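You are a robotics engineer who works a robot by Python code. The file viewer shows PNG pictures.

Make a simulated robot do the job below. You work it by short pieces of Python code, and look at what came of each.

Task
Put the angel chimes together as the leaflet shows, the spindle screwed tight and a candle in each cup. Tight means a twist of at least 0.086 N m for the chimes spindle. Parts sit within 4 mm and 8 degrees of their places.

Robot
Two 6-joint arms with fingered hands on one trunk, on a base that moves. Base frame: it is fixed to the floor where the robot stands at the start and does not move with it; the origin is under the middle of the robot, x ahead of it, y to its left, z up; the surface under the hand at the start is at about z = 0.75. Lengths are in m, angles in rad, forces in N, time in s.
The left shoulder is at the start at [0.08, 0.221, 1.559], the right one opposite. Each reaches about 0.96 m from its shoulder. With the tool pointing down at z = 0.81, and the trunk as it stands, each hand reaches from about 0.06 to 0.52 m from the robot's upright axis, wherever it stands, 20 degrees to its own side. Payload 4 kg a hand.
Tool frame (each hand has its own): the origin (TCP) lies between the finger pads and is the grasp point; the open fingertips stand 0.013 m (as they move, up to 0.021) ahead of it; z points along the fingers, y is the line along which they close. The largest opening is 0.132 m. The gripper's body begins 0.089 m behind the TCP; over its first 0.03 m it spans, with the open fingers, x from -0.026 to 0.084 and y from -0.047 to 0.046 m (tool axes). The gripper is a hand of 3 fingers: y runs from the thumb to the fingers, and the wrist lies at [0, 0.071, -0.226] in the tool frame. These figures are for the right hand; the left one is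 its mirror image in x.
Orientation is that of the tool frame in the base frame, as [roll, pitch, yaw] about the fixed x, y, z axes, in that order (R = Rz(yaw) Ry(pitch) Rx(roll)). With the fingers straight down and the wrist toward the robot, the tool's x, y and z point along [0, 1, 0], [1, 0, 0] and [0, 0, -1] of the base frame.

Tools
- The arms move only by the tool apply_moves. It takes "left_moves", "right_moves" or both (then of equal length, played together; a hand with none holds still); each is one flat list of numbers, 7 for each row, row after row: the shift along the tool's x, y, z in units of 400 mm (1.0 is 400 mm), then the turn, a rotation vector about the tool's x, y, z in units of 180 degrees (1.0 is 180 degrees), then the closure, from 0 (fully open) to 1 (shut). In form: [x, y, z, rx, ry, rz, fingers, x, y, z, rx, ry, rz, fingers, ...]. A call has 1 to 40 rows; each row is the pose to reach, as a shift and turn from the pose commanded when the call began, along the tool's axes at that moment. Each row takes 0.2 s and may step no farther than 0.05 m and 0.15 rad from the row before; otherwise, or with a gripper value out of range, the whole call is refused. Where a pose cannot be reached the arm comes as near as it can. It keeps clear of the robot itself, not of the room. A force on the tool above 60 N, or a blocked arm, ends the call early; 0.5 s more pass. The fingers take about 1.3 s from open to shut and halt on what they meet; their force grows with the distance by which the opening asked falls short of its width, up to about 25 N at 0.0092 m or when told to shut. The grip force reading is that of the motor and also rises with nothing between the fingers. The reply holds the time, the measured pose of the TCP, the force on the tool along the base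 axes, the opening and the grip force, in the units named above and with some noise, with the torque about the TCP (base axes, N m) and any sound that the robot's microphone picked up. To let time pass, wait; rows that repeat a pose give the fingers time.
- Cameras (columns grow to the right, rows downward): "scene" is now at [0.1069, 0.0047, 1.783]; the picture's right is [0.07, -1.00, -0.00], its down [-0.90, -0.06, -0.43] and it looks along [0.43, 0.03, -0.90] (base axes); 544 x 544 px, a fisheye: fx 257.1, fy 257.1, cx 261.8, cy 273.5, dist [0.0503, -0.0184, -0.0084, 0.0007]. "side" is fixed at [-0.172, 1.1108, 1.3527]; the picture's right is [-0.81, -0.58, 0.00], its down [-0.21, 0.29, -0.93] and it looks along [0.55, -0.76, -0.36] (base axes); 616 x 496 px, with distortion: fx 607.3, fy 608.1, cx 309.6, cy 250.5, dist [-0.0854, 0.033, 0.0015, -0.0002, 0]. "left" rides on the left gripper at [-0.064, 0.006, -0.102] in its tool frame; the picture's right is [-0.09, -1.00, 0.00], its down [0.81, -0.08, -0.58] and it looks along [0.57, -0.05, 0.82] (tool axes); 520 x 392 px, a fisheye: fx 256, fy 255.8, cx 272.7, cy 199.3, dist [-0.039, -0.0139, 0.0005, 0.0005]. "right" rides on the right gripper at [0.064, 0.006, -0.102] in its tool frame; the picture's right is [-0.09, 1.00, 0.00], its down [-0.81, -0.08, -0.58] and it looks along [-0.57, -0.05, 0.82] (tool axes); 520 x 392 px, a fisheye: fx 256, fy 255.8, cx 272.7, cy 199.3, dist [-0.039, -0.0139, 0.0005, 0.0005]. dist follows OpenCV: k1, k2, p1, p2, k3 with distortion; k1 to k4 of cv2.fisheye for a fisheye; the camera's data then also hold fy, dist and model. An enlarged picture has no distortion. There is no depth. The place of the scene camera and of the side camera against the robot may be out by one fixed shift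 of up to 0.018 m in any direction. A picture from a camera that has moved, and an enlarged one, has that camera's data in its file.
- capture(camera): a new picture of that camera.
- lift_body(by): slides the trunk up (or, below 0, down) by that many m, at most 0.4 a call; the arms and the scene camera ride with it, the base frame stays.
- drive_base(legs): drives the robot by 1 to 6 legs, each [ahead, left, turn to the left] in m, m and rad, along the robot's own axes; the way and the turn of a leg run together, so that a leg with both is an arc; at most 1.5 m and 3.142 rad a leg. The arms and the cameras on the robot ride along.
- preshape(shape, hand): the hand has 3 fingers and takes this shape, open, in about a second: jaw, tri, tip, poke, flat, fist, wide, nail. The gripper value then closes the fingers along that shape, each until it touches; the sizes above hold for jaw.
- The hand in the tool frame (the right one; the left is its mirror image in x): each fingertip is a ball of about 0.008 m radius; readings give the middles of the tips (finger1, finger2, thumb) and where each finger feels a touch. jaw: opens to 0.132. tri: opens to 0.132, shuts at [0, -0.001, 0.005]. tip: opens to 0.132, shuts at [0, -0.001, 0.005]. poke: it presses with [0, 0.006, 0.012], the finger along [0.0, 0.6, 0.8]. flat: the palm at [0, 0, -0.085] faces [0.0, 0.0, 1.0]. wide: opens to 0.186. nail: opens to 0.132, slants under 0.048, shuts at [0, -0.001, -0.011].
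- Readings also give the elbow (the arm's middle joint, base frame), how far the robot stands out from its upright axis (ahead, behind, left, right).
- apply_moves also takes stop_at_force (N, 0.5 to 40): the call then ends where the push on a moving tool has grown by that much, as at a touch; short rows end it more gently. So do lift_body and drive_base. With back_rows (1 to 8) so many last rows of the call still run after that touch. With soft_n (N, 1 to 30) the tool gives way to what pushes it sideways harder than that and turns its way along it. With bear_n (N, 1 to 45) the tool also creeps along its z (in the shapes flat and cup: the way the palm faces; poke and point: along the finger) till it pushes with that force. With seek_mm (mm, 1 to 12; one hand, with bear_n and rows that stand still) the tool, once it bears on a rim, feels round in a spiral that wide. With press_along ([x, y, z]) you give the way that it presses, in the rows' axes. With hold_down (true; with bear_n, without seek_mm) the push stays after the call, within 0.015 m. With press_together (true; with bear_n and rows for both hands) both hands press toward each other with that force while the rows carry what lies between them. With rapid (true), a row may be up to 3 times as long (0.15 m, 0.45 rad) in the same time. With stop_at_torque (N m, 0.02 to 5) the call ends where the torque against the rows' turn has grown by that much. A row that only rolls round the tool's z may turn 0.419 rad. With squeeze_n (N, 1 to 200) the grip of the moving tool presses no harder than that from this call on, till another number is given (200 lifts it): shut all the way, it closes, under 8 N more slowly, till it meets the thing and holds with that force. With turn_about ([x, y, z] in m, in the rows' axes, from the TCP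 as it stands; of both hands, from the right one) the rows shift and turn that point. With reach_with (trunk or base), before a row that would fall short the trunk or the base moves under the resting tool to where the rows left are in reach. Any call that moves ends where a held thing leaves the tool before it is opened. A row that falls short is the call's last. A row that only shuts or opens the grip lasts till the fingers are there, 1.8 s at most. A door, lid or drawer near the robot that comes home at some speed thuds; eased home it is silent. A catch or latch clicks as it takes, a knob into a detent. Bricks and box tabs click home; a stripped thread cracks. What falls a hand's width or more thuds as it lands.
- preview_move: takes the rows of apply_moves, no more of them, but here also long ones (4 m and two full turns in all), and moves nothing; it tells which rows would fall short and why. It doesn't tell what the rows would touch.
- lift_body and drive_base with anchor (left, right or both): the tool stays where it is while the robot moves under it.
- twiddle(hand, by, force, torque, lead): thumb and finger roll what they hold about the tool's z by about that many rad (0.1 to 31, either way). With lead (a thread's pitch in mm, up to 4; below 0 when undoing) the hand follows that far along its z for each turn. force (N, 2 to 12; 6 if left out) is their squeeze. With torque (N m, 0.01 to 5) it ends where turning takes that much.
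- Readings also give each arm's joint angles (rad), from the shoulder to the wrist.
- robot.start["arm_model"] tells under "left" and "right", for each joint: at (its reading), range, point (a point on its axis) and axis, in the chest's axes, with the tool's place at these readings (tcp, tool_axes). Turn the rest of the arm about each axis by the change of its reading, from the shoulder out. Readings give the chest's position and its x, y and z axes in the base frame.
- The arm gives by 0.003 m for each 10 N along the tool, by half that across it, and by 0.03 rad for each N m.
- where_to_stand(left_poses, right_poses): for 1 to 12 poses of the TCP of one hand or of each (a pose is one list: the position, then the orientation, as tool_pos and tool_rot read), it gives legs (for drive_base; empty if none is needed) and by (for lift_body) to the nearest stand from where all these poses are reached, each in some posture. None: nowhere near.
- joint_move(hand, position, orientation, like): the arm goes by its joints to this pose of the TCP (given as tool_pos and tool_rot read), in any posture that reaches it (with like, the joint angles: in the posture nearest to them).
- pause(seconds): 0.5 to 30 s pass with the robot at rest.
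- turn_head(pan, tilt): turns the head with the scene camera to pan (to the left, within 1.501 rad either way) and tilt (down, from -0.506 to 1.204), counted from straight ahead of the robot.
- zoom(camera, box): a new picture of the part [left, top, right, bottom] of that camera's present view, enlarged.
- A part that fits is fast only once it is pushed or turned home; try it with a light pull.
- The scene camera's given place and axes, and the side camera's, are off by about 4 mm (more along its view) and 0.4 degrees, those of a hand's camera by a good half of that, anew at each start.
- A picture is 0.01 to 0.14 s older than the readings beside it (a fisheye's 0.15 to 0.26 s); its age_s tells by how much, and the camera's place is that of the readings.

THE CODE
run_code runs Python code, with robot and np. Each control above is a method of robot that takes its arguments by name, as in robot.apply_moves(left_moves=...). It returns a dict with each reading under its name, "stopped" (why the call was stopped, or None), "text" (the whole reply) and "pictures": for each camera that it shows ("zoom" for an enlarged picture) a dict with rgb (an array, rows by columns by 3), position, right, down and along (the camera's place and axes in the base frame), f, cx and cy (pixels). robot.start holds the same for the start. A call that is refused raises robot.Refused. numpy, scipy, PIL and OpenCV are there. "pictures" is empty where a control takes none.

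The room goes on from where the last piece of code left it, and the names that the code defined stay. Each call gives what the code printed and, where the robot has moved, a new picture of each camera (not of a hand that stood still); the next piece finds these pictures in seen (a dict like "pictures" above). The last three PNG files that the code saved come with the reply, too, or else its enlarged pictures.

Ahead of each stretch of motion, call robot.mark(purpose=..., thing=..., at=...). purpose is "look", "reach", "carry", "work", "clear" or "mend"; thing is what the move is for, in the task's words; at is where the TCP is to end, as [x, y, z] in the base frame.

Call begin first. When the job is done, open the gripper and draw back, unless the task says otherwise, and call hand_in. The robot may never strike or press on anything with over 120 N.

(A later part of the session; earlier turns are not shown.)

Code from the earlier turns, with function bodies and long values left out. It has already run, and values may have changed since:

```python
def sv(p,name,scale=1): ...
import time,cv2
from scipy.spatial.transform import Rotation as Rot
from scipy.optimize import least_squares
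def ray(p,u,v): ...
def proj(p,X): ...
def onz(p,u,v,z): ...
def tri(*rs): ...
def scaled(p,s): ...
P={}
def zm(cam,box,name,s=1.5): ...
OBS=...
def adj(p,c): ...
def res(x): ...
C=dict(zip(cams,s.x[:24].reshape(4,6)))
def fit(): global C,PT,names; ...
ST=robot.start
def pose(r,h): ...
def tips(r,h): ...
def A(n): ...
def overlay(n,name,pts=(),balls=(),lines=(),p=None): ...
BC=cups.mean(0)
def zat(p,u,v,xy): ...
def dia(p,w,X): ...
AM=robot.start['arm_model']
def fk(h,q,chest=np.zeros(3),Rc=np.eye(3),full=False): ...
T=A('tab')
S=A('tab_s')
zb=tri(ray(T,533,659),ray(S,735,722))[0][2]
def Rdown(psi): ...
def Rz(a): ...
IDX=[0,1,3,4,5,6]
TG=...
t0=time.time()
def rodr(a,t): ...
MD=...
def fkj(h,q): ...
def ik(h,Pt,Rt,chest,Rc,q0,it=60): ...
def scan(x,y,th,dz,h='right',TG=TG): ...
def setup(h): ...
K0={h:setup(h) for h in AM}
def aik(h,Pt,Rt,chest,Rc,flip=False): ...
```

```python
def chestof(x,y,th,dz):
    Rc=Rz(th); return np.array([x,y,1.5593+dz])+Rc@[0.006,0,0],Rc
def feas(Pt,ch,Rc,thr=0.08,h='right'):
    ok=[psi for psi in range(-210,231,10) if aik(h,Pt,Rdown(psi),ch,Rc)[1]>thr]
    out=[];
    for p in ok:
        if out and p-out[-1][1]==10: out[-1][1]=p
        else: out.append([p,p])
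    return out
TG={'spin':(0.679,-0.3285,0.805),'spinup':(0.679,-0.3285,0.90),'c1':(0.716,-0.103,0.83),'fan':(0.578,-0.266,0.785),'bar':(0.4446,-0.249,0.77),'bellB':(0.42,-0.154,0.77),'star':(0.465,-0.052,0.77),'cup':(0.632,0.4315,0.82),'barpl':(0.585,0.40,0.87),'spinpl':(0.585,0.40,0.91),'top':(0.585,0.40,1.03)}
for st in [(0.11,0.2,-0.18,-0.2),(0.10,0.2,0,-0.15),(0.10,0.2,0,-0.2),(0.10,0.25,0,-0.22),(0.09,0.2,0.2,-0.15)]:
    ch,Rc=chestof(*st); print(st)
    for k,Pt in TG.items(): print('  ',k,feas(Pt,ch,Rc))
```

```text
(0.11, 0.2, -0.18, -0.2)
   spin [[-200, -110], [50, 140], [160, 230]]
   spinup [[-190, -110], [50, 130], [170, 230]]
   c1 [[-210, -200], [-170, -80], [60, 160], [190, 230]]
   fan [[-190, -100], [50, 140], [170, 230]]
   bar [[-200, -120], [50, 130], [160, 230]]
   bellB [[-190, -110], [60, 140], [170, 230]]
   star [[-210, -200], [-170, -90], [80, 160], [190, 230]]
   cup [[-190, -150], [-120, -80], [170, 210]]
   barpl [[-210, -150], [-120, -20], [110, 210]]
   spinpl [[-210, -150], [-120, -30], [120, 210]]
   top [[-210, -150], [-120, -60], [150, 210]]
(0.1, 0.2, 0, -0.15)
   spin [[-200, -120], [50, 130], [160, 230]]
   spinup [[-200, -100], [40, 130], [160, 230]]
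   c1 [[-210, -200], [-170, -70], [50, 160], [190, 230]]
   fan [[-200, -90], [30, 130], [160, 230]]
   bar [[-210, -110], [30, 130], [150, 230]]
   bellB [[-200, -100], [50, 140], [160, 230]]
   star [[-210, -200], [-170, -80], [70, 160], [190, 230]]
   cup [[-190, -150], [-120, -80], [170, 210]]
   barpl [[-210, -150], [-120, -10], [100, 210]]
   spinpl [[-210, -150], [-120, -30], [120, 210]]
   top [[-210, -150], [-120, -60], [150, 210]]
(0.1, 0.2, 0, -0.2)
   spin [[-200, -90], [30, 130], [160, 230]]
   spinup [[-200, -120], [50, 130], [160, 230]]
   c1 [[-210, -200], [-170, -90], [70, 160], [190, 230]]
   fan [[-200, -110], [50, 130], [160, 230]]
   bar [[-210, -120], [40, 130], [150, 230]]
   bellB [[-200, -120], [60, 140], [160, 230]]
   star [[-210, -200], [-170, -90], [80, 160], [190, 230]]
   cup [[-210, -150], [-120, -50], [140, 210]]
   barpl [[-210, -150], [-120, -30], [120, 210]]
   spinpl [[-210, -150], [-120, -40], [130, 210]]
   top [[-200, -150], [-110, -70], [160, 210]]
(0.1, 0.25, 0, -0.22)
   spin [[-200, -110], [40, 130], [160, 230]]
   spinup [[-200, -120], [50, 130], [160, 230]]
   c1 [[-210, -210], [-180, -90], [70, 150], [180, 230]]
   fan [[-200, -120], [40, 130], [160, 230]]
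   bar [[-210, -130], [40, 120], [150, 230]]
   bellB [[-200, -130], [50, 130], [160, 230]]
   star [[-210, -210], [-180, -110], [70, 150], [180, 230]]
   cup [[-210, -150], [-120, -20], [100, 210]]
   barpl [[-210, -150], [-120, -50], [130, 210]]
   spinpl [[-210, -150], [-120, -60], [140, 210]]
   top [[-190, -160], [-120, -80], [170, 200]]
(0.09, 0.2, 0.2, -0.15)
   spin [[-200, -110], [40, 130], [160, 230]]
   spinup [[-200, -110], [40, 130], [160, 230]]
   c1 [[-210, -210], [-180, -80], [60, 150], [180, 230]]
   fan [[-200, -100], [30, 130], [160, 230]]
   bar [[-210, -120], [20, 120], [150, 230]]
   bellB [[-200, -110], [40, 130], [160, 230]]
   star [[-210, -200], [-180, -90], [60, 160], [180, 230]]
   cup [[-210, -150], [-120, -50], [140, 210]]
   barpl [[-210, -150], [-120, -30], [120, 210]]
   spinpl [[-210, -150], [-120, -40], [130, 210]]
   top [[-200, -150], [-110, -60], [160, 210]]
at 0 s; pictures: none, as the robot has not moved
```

```python
from scipy.spatial.transform import Slerp
GR={'left':0.0,'right':0.0}
def G(gap): return float(np.clip(1-gap/0.132,0,1))
def dense(p0,R0,g0,wps):
    # wps: list of (pos,R,grip,blend)
    Ps=[np.array(p0,float)]+[np.array(w[0],float) for w in wps]; Rs=[R0]+[w[1] for w in wps]; Gs=[g0]+[w[2] for w in wps]
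    bl=[0]+[(w[3] if len(w)>3 else 0.03) for w in wps]; n=len(wps); L=[max(np.linalg.norm(Ps[i+1]-Ps[i]),1e-6) for i in range(n)]
    sl=Slerp(np.arange(n+1),Rot.from_matrix(np.array(Rs))); ts=np.linspace(0,n,200*n+1); out=[]
    for t in ts:
        i=min(int(t),n-1); p=Ps[i]+(t-i)*(Ps[i+1]-Ps[i]); j=int(round(t))
        if 0<j<n and bl[j]>0:
            a=min(bl[j]/L[j-1],.5); b=min(bl[j]/L[j],.5)
            if j-a<t<j+b:
                u=0.5*(t-(j-a))/a if t<j else 0.5+0.5*(t-j)/b
                p=(1-u)**2*(Ps[j]+a*(Ps[j-1]-Ps[j]))+2*u*(1-u)*Ps[j]+u*u*(Ps[j]+b*(Ps[j+1]-Ps[j]))
        out.append(p)
    return np.array(out),sl(ts),np.interp(ts,np.arange(n+1),Gs)
def plan(p0,R0,g0,wps,v=0.042,w=0.13,acc=0.012,N=None,v0=0.0,v1=0.0):
    D,RR,GG=dense(p0,R0,g0,wps)
    ds=np.maximum.reduce([np.linalg.norm(np.diff(D,axis=0),axis=1),(RR[:-1].inv()*RR[1:]).magnitude()*v/w,np.abs(np.diff(GG))*v/0.16,np.full(len(D)-1,1e-7)])
    s=np.r_[0,np.cumsum(ds)]; sm=(s[1:]+s[:-1])/2
    vel=np.minimum(v,np.minimum(np.sqrt(v0**2+2*acc*sm),np.sqrt(v1**2+2*acc*(s[-1]-sm)))); t=np.r_[0,np.cumsum(ds/vel)]
    n=N or max(1,int(np.ceil(t[-1]))); k=np.interp(np.arange(1,n+1)*t[-1]/n,t,np.arange(len(D))); I=np.arange(len(D))
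    Pn=np.stack([np.interp(k,I,D[:,j]) for j in range(3)],1); Rn=Slerp(I,RR)(np.clip(k,0,len(D)-1)).as_matrix()
    return list(zip(Pn,Rn,np.interp(k,I,GG)))
def rows(p0,R0,pl):
    out=[]
    for p,R,g in pl: out+=list(R0.T@(p-p0)/0.4)+list(Rot.from_matrix(R0.T@R).as_rotvec()/np.pi)+[float(np.clip(g,0,1))]
    return [float(x) for x in out]
def rep(r,h='right'):
    global ST; ST=r; p,R=pose(r,h)
    print(f"t={r['time']} stop={r['stopped']} {h} p={p} psi={np.degrees(np.arctan2(R[1,1],R[0,1])):.1f} z={R[:,2]} F={r[h+'_ft_force']} M={r[h+'_moment']} gap={r[h+'_finger_gap']} gf={r[h+'_gripper_force']} q={r[h+'_joint angles']}")
    ex=[l for l in r['text'].split('\n') if not any(l.startswith(k) for k in('time','left_tool','right_tool','left_ft','right_ft','left_mom','right_mom','left_finger','right_finger','left_grip','right_grip','left_shape','right_shape','left_joint','right_joint','left_elbow','right_elbow','trunk travel','robot x','stands out','chest','head pan'))]
    if ex: print('   |',' | '.join(ex))
def Rfwd(dep,az=0):
    d=np.radians(dep); z=np.array([np.cos(d),0,-np.sin(d)]); y=np.array([np.sin(d),0,np.cos(d)]); return Rz(np.radians(az))@np.stack([np.cross(y,z),y,z],1)
STAND=(0.10,0.21,0,-0.17); ch,Rc=chestof(*STAND)
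for k,Pt in TG.items(): print('  ',k,feas(Pt,ch,Rc))
print('post',feas((0.687,-0.284,0.858),ch,Rc),feas((0.687,-0.284,0.93),ch,Rc))
print(aik('left',(0.40,0.44,0.86),Rfwd(30),ch,Rc),aik('left',(0.526,0.41,0.77),Rfwd(45,-10),ch,Rc))
off=np.array([0.10,0.21,-0.17])
pl_,Rl_=pose(ST,'left'); pr_,Rr_=pose(ST,'right')
wl=[(np.array([0.40,0.44,0.86])-off,Rfwd(30),0.9)]
wr=[(np.array([0.687,-0.284,0.935])-off,Rdown(125),0.0)]
a=plan(pl_,Rl_,0,wl); b=plan(pr_,Rr_,0,wr); N=max(len(a),len(b)); a=plan(pl_,Rl_,0,wl,N=N); b=plan(pr_,Rr_,0,wr,N=N); print(N)
ch0,Rc0=chestof(0,0,0,0)
print([round(aik('right',p,R,ch0,Rc0)[1],2) for p,R,g in b])
print(robot.preview_move(left_moves=rows(pl_,Rl_,a),right_moves=rows(pr_,Rr_,b))['text'])
```

```text
spin [[-200, -110], [50, 130], [160, 230]]
   spinup [[-200, -110], [40, 130], [160, 230]]
   c1 [[-210, -200], [-180, -80], [60, 160], [180, 230]]
   fan [[-200, -100], [40, 130], [160, 230]]
   bar [[-210, -120], [30, 120], [150, 230]]
   bellB [[-200, -110], [50, 140], [160, 230]]
   star [[-210, -200], [-180, -90], [70, 160], [180, 230]]
   cup [[-210, -150], [-120, -60], [150, 210]]
   barpl [[-210, -150], [-120, -30], [120, 210]]
   spinpl [[-210, -150], [-120, -40], [130, 210]]
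   top [[-210, -150], [-120, -60], [150, 210]]
post [[-190, -90], [40, 140], [170, 230]] [[-190, -120], [60, 140], [170, 230]]
(array([ 0.1508, -0.9058,  0.    ,  2.3084,  0.0583, -1.0617, -0.1704]), np.float64(0.24608732624049434)) (array([-0.0079, -0.3808,  0.    ,  1.9195,  0.0146, -1.4565, -0.1676]), np.float64(0.5505963998617491))
20
[np.float64(-0.07), np.float64(-0.0), np.float64(-0.05), np.float64(-0.07), np.float64(-0.08), np.float64(-0.07), np.float64(-0.04), np.float64(-0.0), np.float64(0.05), np.float64(0.11), np.float64(0.18), np.float64(0.25), np.float64(0.32), np.float64(0.39), np.float64(0.46), np.float64(0.53), np.float64(0.58), np.float64(0.46), np.float64(0.39), np.float64(0.35)]
right hand would fall short: row 2, 3, 4, 5, 6, 7, 8, 9, 10, 11, 12, 13, 14, 15, 16, 17, 18 (row 2: joint 5 at its end (1 is at the shoulder); short by 0.009 m and 0.07 rad; another posture of the arm reaches the last pose; with reach_with the robot looks for a place from which the rows are in reach)
left fingertips at the last pose, as now bent (base frame): [[0.339, 0.218, 1.092], [0.339, 0.242, 1.092], [0.263, 0.23, 0.963]]
right fingertips at the last pose, as now bent (base frame): [[0.531, -0.44, 1.101], [0.551, -0.427, 1.101], [0.627, -0.556, 1.103]]
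at 0 s; pictures: scene, side
```

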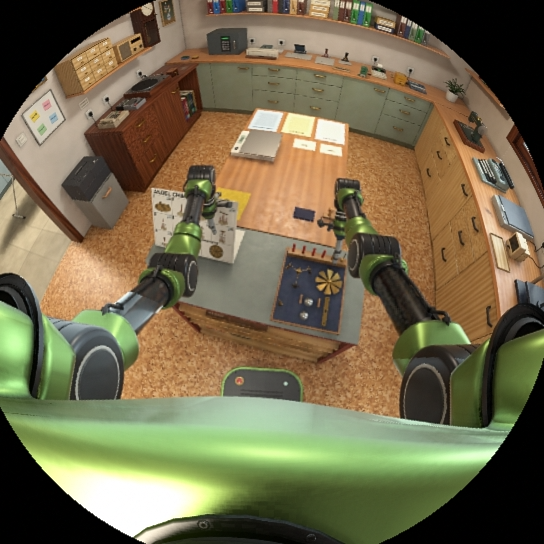

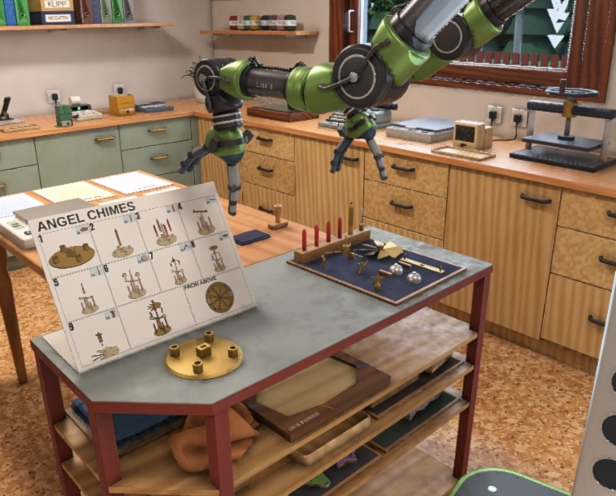

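```python
def Ry(deg): return Rot.from_euler('y',deg,degrees=True).as_matrix()
pe=np.array([0.687,-0.284,0.935])-off
wr=[(pr_+0.2*(pe-pr_),Ry(-22)@Rdown(15),0.0,0.0),(pr_+0.6*(pe-pr_),Ry(-18)@Rdown(70),0.0,0.0),(pe,Rdown(125),0.0)]
a=plan(pl_,Rl_,0,wl); b=plan(pr_,Rr_,0,wr); N=max(len(a),len(b)); a=plan(pl_,Rl_,0,wl,N=N); b=plan(pr_,Rr_,0,wr,N=N); print(N)
print([round(float(aik('right',p,R,ch0,Rc0)[1]),2) for p,R,g in b]); print(np.array([aik('right',p,R,ch0,Rc0)[0] for p,R,g in b]))
print(robot.preview_move(left_moves=rows(pl_,Rl_,a),right_moves=rows(pr_,Rr_,b))['text'])
```

```text
22
[0.0, -0.05, -0.07, -0.05, 0.0, 0.02, 0.05, 0.08, 0.12, 0.18, 0.24, 0.31, 0.37, 0.42, 0.47, 0.51, 0.55, 0.59, 0.57, 0.46, 0.38, 0.35]
[[ 0.0326  0.8271  0.      0.492  -0.033  -2.0031 -0.048 ]
 [ 0.0381  0.7294  0.      0.6949 -0.0648 -2.0571 -0.0922]
 [ 0.049   0.6246  0.      0.9074 -0.1133 -2.0792 -0.167 ]
 [ 0.0672  0.5194  0.      1.1109 -0.1672 -2.0599 -0.2658]
 [ 0.0912  0.4288  0.      1.2737 -0.2073 -2.0071 -0.364 ]
 [ 0.1068  0.4038  0.      1.3279 -0.2802 -1.9833 -0.5043]
 [ 0.1191  0.3948  0.      1.3574 -0.361  -1.962  -0.6567]
 [ 0.1324  0.3837  0.      1.3888 -0.4339 -1.929  -0.8063]
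 [ 0.1469  0.3711  0.      1.4218 -0.497  -1.8852 -0.9522]
 [ 0.163   0.357   0.      1.456  -0.5491 -1.8319 -1.0941]
 [ 0.1809  0.3419  0.      1.4909 -0.5892 -1.7704 -1.2323]
 [ 0.201   0.3261  0.      1.526  -0.6165 -1.7021 -1.3677]
 [ 0.2258  0.3177  0.      1.5526 -0.6245 -1.6371 -1.5086]
 [ 0.2555  0.3244  0.      1.5624 -0.6107 -1.5874 -1.6618]
 [ 0.2848  0.333   0.      1.5694 -0.5879 -1.5393 -1.8145]
 [ 0.3137  0.3433  0.      1.5739 -0.5566 -1.4942 -1.9674]
 [ 0.3419  0.3552  0.      1.5759 -0.5176 -1.4533 -2.1208]
 [ 0.3695  0.3685  0.      1.5755 -0.4715 -1.4178 -2.2751]
 [ 0.3958  0.383   0.      1.5729 -0.4204 -1.389  -2.4276]
 [ 0.4156  0.395   0.      1.5695 -0.3777 -1.3714 -2.5457]
 [ 0.4278  0.4028  0.      1.5667 -0.3499 -1.3626 -2.6195]
 [ 0.4326  0.406   0.      1.5655 -0.3384 -1.3596 -2.6494]]
right hand would fall short: row 2, 3, 4, 5, 6, 7, 8, 9, 10, 11, 12, 13, 14, 15, 16, 17, 18, 19, 20, 21 (row 2: joint 5 at its end (1 is at the shoulder); short by 0.009 m and 0.07 rad; another posture of the arm reaches the last pose; with reach_with the robot looks for a place from which the rows are in reach)
left fingertips at the last pose, as now bent (base frame): [[0.339, 0.218, 1.092], [0.339, 0.242, 1.092], [0.263, 0.23, 0.963]]
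right fingertips at the last pose, as now bent (base frame): [[0.531, -0.44, 1.101], [0.551, -0.427, 1.101], [0.627, -0.556, 1.103]]
at 0 s; pictures: scene, side
```

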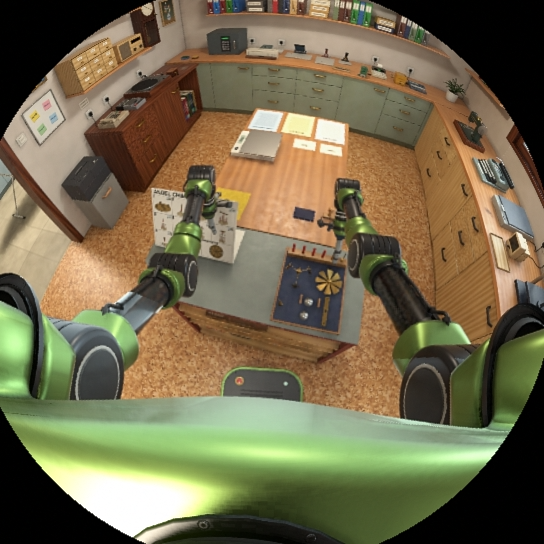

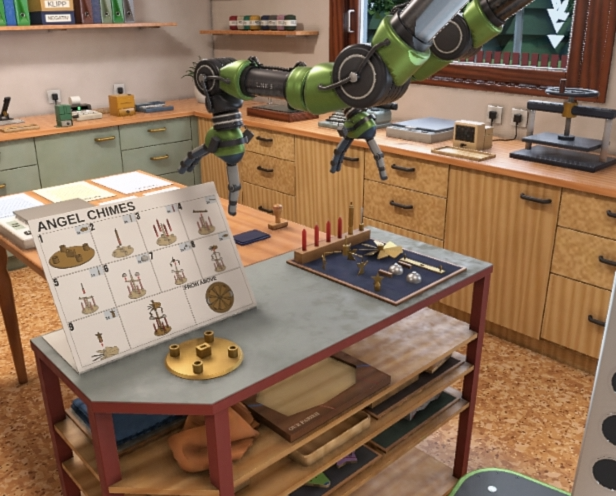

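```python
def jplan(h,q0,q1,N,ch,Rc,p0,R0,p1,R1,g0,g1):
    out=[]; f=lambda q:(ch+Rc@fkj(h,q)[0],Rc@fkj(h,q)[1]); a0,A0=f(q0); a1,A1=f(q1)
    e0=Rot.from_matrix(R0@A0.T).as_rotvec(); e1=Rot.from_matrix(R1@A1.T).as_rotvec()
    w=np.minimum(np.minimum(np.arange(1,N+1),np.arange(N,0,-1)),3.5); ss=np.cumsum(w)/w.sum()
    for s in ss:
        p,R=f(q0+s*(q1-q0)); out.append((p+(1-s)*(p0-a0)+s*(p1-a1),Rot.from_rotvec((1-s)*e0+s*e1).as_matrix()@R,g0+s*(g1-g0)))
    return out
q0=np.array(ST['right_joint angles']); q1=aik('right',pe,Rdown(125),ch0,Rc0)[0]
N=22
b=jplan('right',q0,q1,N,ch0,Rc0,pr_,Rr_,pe,Rdown(125),0,0); a=plan(pl_,Rl_,0,wl,N=N)
print(np.array([p for p,R,g in b])[::3]); print(max(Rot.from_matrix(b[i][1].T@b[i+1][1]).magnitude() for i in range(N-1)))
print(robot.preview_move(left_moves=rows(pl_,Rl_,a),right_moves=rows(pr_,Rr_,b))['text'])
```

```text
[[ 0.642  -0.2408  0.9863]
 [ 0.669  -0.2519  0.9919]
 [ 0.6864 -0.272   1.0079]
 [ 0.6857 -0.3011  1.0273]
 [ 0.6699 -0.341   1.0459]
 [ 0.6431 -0.3926  1.0642]
 [ 0.6091 -0.455   1.0871]
 [ 0.587  -0.494   1.105 ]]
0.12778765122869912
every row is in reach
left fingertips at the last pose, as now bent (base frame): [[0.339, 0.218, 1.092], [0.339, 0.242, 1.092], [0.263, 0.23, 0.963]]
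right fingertips at the last pose, as now bent (base frame): [[0.531, -0.44, 1.101], [0.551, -0.427, 1.101], [0.627, -0.556, 1.103]]
at 0 s; pictures: scene, side
```

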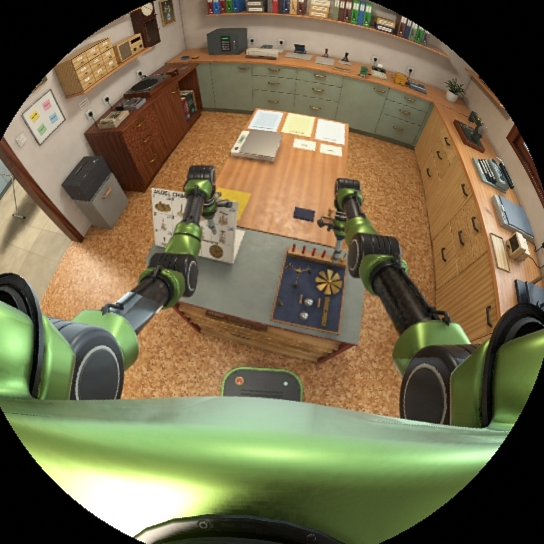

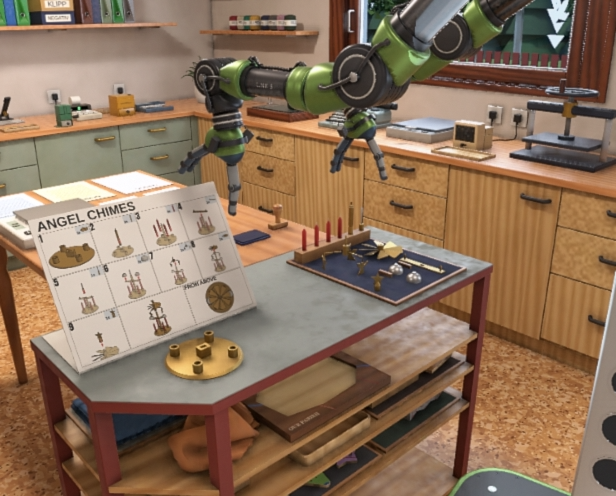

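```python
zm('side',[195,272,245,318],'fa',1.5)
zm('side',[130,290,190,345],'fin',1.5)
zm('side',[85,222,160,285],'st2',1.5)
```

```text
at 0 s; pictures: fa.png, fin.png, st2.png
```

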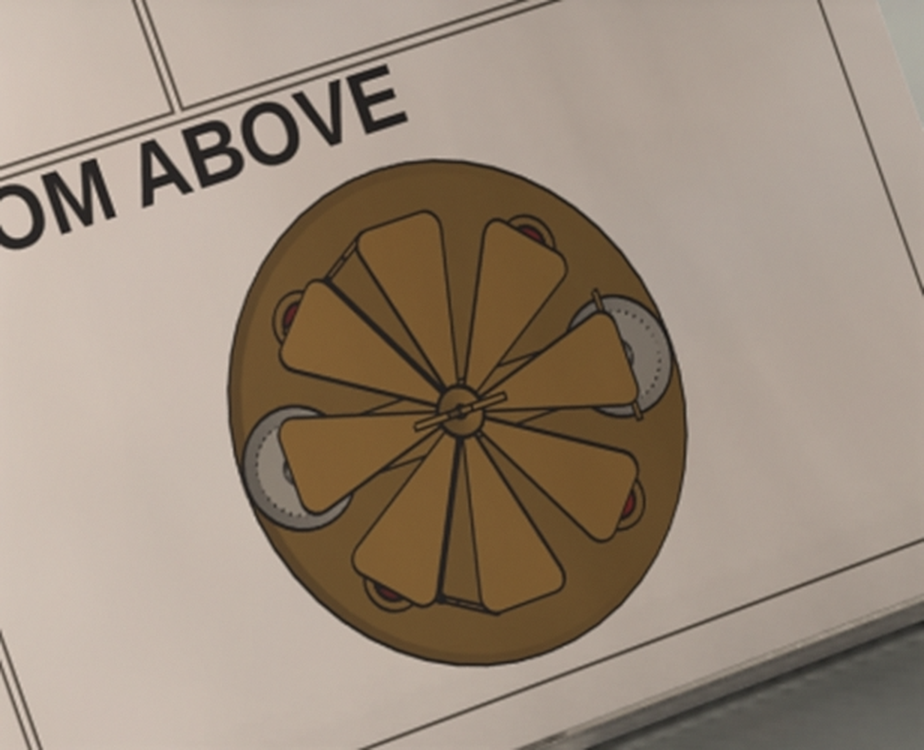

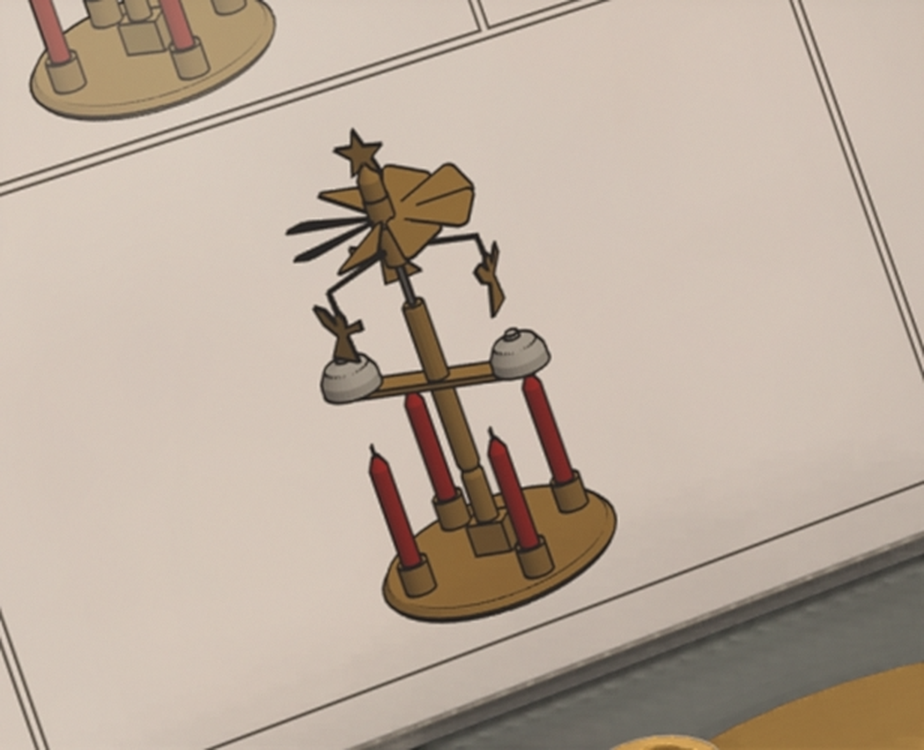

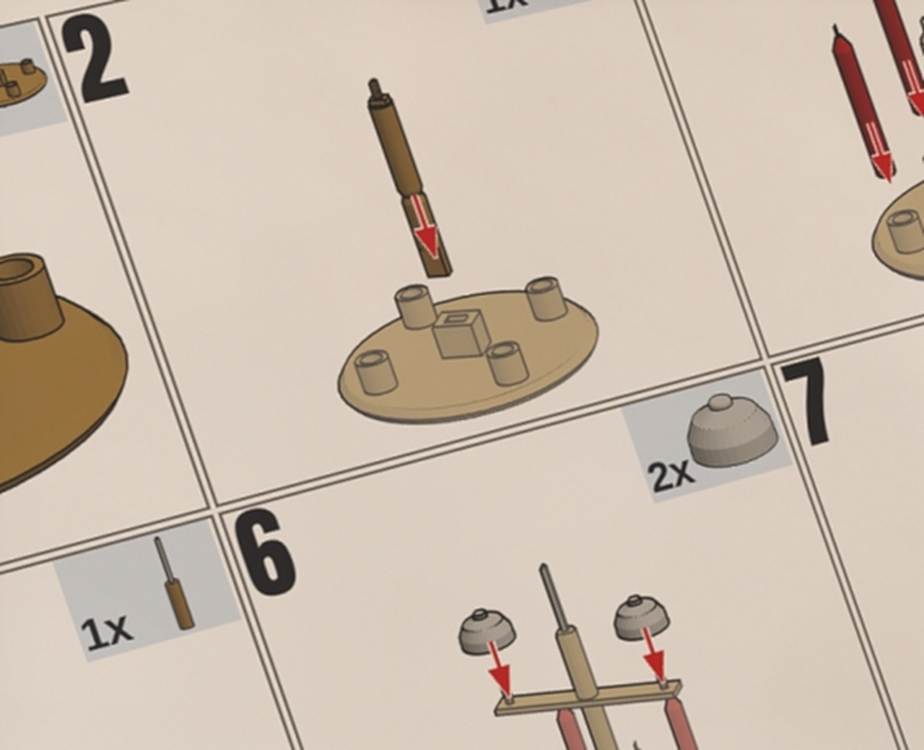

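```python
robot.mark(purpose='reach',thing='post',at=[0.687,-0.284,0.935])
r=robot.apply_moves(left_moves=rows(pl_,Rl_,a),right_moves=rows(pr_,Rr_,b)); rep(r,'left'); rep(r); GR['left']=0.9
if r['stopped'] is None:
    r=robot.drive_base(legs=[[0.10,0.21,0.0]]); rep(r); print(r['robot x, y, heading'],r['trunk travel left (down, up)'],r['chest position'])
```

```text
t=6.0 stop=None left p=[0.2947 0.2284 1.0307] psi=-0.2 z=[ 0.8672 -0.0011 -0.4979] F=[0.2, -0.4, 0.0] M=[0.0, 0.05, 0.01] gap=0.0121 gf=0.1 q=[0.169, -0.92, 0.0, 2.318, 0.068, -1.051, -0.194]
   | left joints allow a turn about the tool's z of: [1.92, 0.0] | right joints allow a turn about the tool's z of: [1.222, -0.349]
t=6.0 stop=None right p=[ 0.583  -0.493   1.1063] psi=124.9 z=[ 0.0059 -0.0015 -1.    ] F=[-0.6, -0.3, 0.0] M=[0.04, 0.01, 0.0] gap=0.1319 gf=0.0 q=[0.433, 0.396, 0.0, 1.595, -0.337, -1.37, -2.649]
   | left joints allow a turn about the tool's z of: [1.92, 0.0] | right joints allow a turn about the tool's z of: [1.222, -0.349]
t=8.6 stop=None right p=[ 0.6843 -0.2772  1.1059] psi=125.2 z=[ 0.0053 -0.0006 -1.    ] F=[0.1, 0.6, 0.0] M=[0.0, 0.03, 0.03] gap=0.1319 gf=0.1 q=[0.433, 0.398, 0.0, 1.592, -0.337, -1.37, -2.649]
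[0.0957, 0.2123, 0.007] [-0.811, 0.029] [0.0997, 0.2107, 1.558]
at 9 s; pictures: scene, right, left, side
```

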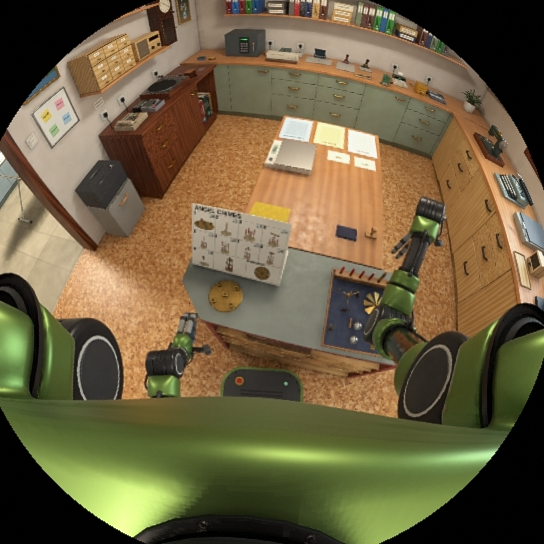

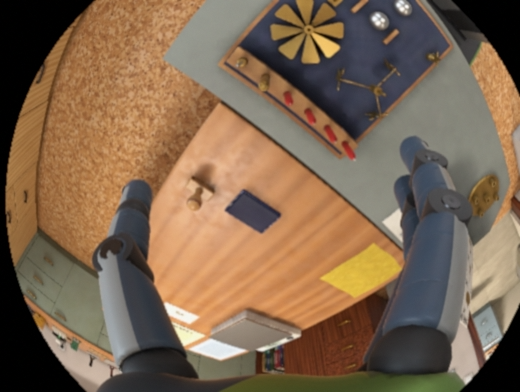

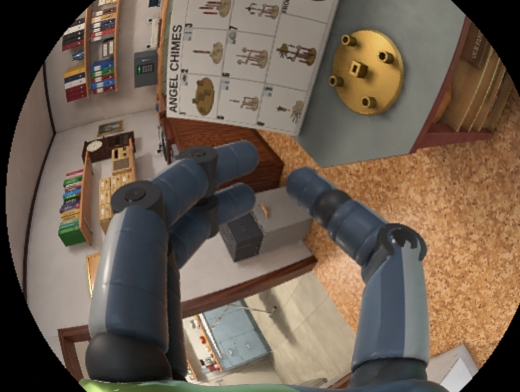

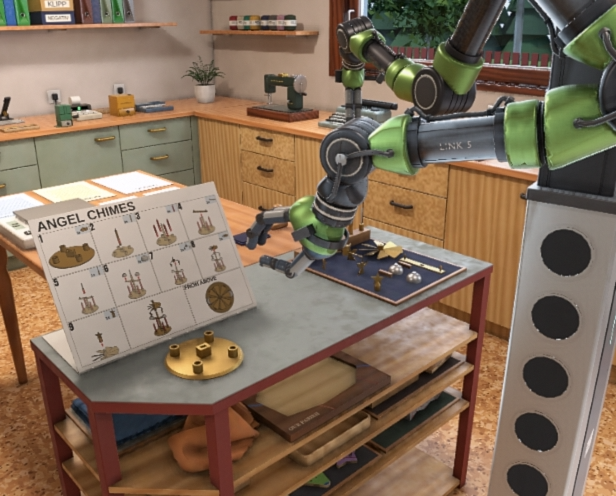

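```python
zm('scene',[200,270,252,322],'h2_base',1.7)
zm('left',[320,22,412,120],'l2_base',1.7)
zm('right',[220,0,420,170],'r2_tray',2.0)
```

```text
at 9 s; pictures: h2_base.png, l2_base.png, r2_tray.png
```

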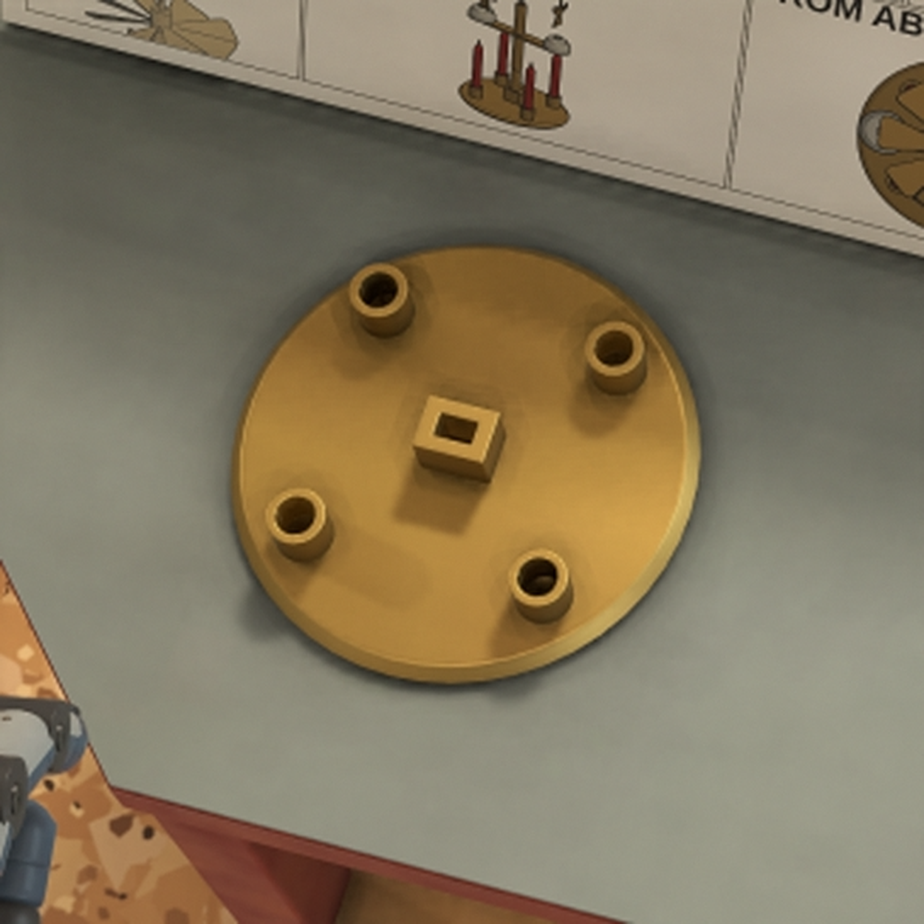

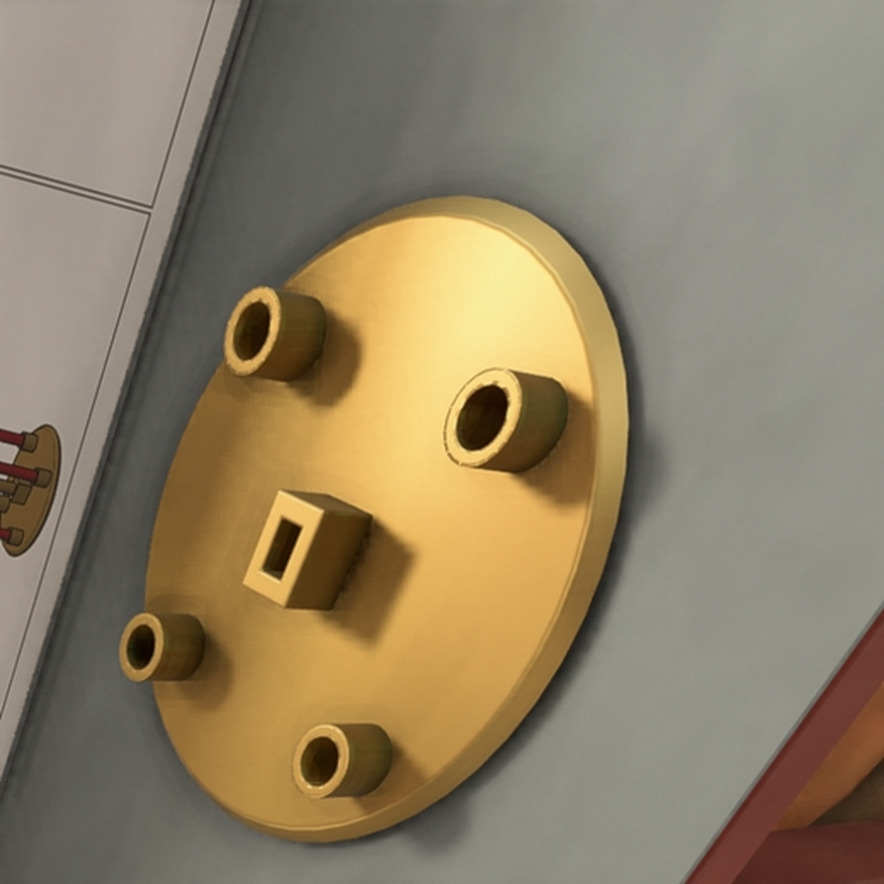

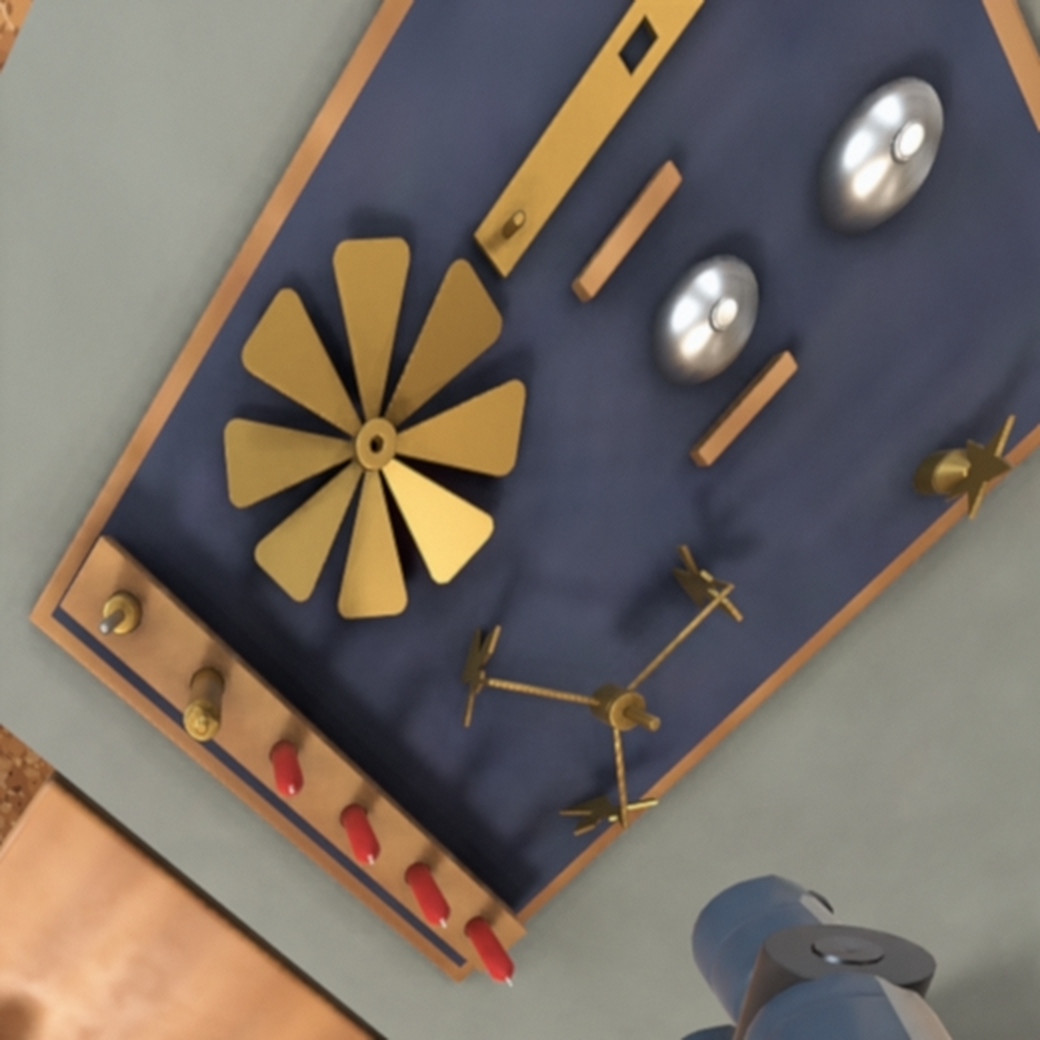

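```python
OBS['cupL']+= [('h2_base',379,291),('l2_base',141,647)]
OBS['cupF']+= [('h2_base',539,576),('l2_base',482,418)]
OBS['cupR']=[('base_s',499,216),('h2_base',614,348),('l2_base',252,331)]
OBS['cupN']=[('base_s',395,489),('h2_base',296,515),('l2_base',320,761)]
OBS['slot']=[('base_s',450,339.5),('h2_base',457,429),('l2_base',282,548.5)]
for k,uv in dict(fan=(376,443),spin_tip=(105,628),stud=(201,727),bellA=(725,313),bellB=(909,140),pinA=(519,217),barhole=(638,45),carr=(655,723),wick1=(511,985),wick2=(447,925),wick3=(372,862)).items(): OBS[k].append(('r2_tray',*uv))
robot.mark(purpose='reach',thing='post',at=[0.687,-0.284,0.935])
r=robot.preshape(shape='tri',hand='right'); print(r['right_fingertips'])
r=robot.lift_body(by=-0.17); rep(r,'left'); rep(r); print(r['chest position'],r['chest axes'])
```

```text
[[0.0117, 0.0744, 0.0046], [-0.013, 0.0744, 0.0052], [0.0001, -0.0749, 0.0038]]
t=12.1 stop=None left p=[0.392  0.4436 0.8611] psi=0.2 z=[ 0.8667  0.0028 -0.4988] F=[-0.4, 0.5, 0.8] M=[0.01, -0.01, -0.02] gap=0.0121 gf=0.0 q=[0.173, -0.92, 0.0, 2.311, 0.07, -1.045, -0.199]
t=12.1 stop=None right p=[ 0.6848 -0.2764  0.9369] psi=125.2 z=[ 0.0053 -0.0006 -1.    ] F=[-0.3, -0.4, -0.4] M=[-0.01, 0.0, -0.02] gap=0.1319 gf=0.0 q=[0.433, 0.396, 0.0, 1.588, -0.337, -1.363, -2.648]
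[0.1002, 0.2119, 1.3921] [[1.0, 0.0059, -0.001], [-0.0059, 1.0, 0.0007], [0.001, -0.0007, 1.0]]
at 12 s; pictures: scene, right, left, side
```

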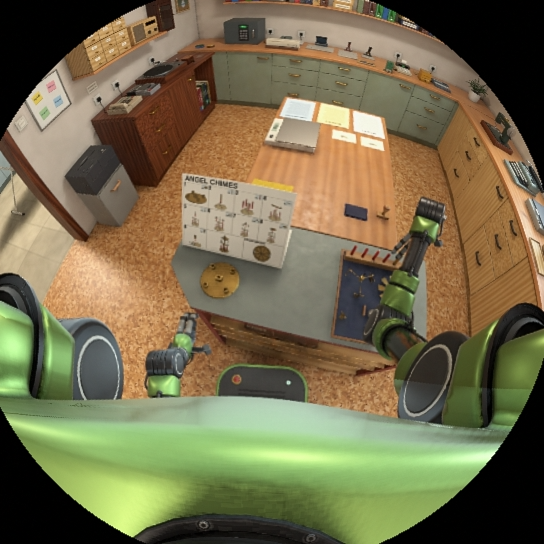

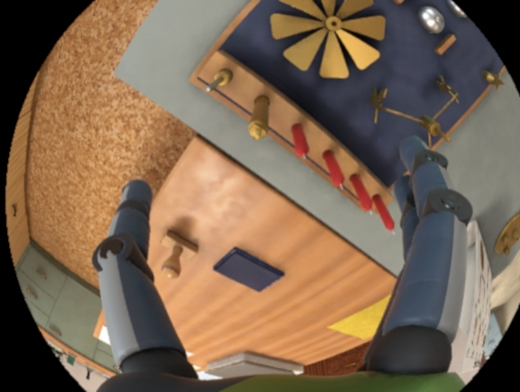

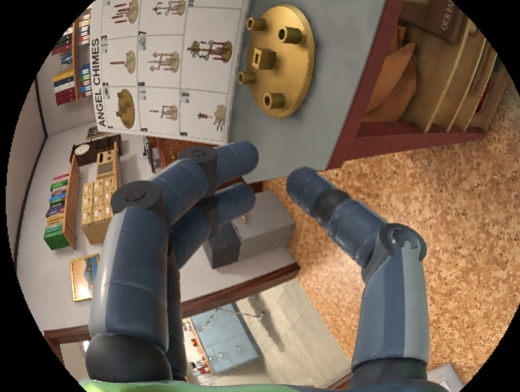

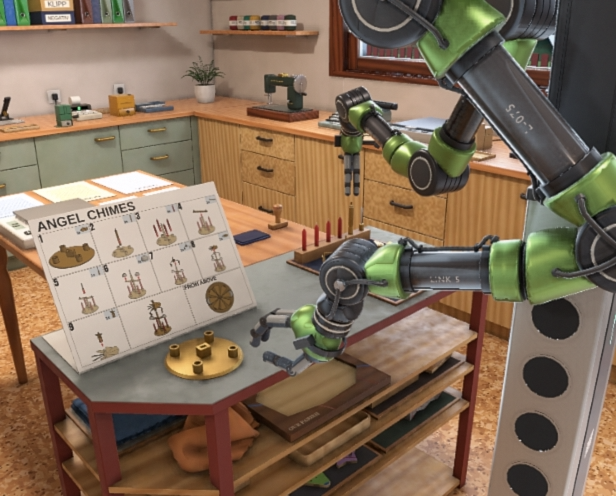

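```python
def rawproj(p,X):
    d=np.array(X,float)-p['position']; x,y,z=d@p['right'],d@p['down'],d@p['along']
    if p.get('model')=='fisheye':
        r=np.hypot(x,y); th=np.arctan2(r,z); k=p['dist']; td=th*(1+k[0]*th**2+k[1]*th**4+k[2]*th**6+k[3]*th**8)
        return np.array([p['cx']+p['f']*td*x/r,p['cy']+p['fy']*td*y/r])
    k=p['dist']; x/=z;y/=z; r2=x*x+y*y; c=1+k[0]*r2+k[1]*r2**2
    return np.array([p['cx']+p['f']*x*c,p['cy']+p['fy']*y*c])
def rot90(p,k):
    q=dict(p)
    for _ in range(k%4):  # clockwise
        h,w=q['rgb'].shape[:2]; q=dict(q,rgb=np.ascontiguousarray(np.rot90(q['rgb'],-1)),right=-np.array(q['down']),down=np.array(q['right']),cx=h-1-q['cy'],cy=q['cx'])
    return q
def adj(p,c):
    q=dict(p); B=p.get('B')
    if B is None: B=np.stack([p['right'],p['down'],p['along']],1)
    R=Rot.from_rotvec(B@c[3:]).as_matrix()
    q['position']=np.array(p['position'])+(B@c[:3] if p['cam'] in('left','right') else c[:3])
    for a in('right','down','along'): q[a]=R@np.array(p[a])
    return q
def zat3(cam,X,size,name,s=1.7,k=None):
    raw=dict(robot.capture(camera=cam)['pictures'][cam],cam=cam); raw=adj(raw,C[cam]); u,v=rawproj(raw,X); h=0.5*size*raw['f']/np.linalg.norm(np.array(X)-raw['position']); H,W=raw['rgb'].shape[:2]
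    box=[max(0,u-h),max(0,v-h),min(W,u+h),min(H,v+h)]
    p=robot.zoom(camera=cam,box=[float(b) for b in box])['pictures']['zoom']; p=scaled(p,s); p['cam']=cam; p['B']=np.stack([p['right'],p['down'],p['along']],1)
    if k is None: k={'left':1,'right':0}.get(cam,0)
    p=rot90(p,k); p['st']=ST; P[name]=p; sv(p,name+'.png'); return p
fit()
zat3('left',BC,0.15,'l3_base',2)
zat3('right',(0.685,-0.29,0.85),0.085,'r3_post',2)
zat3('scene',(0.585,0.40,0.77),0.16,'h3_base',1.7)
```

```text
21.50830330454998
{'side': array([-0.0035, -0.0097,  0.0056,  0.0041, -0.0027,  0.0016]), 'scene': array([-0.0042, -0.0074,  0.02  ,  0.0018,  0.0012,  0.002 ]), 'right': array([ 0.    ,  0.0023,  0.0012, -0.004 ,  0.0025,  0.0046]), 'left': array([ 0.0014, -0.0026,  0.0024, -0.0008,  0.0016, -0.0065])}
spin_tip [ 0.6789 -0.3326  0.8616]
stud [ 0.6867 -0.2879  0.8858]
wick4 [ 0.6942 -0.2428  0.8583]
wick3 [ 0.7017 -0.1974  0.8583]
wick2 [ 0.7092 -0.1521  0.8585]
wick1 [ 0.717  -0.1069  0.8581]
fan [ 0.5784 -0.2706  0.7877]
carr [ 0.6019 -0.1287  0.8508]
bellA [ 0.4819 -0.1789  0.7831]
bellB [ 0.4204 -0.1582  0.7829]
pinA [ 0.5006 -0.2623  0.7803]
pinB [ 0.3884 -0.2434  0.7799]
barhole [ 0.4444 -0.2532  0.7654]
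star [ 0.4648 -0.0561  0.8066]
cupL [0.6325 0.429  0.7772]
cupF [0.5391 0.3652 0.7772]
cupR [0.6178 0.3505 0.7772]
cupN [0.554  0.4439 0.7771]
slot [0.5858 0.397  0.7788]
at 12 s; pictures: l3_base.png, r3_post.png, h3_base.png
```

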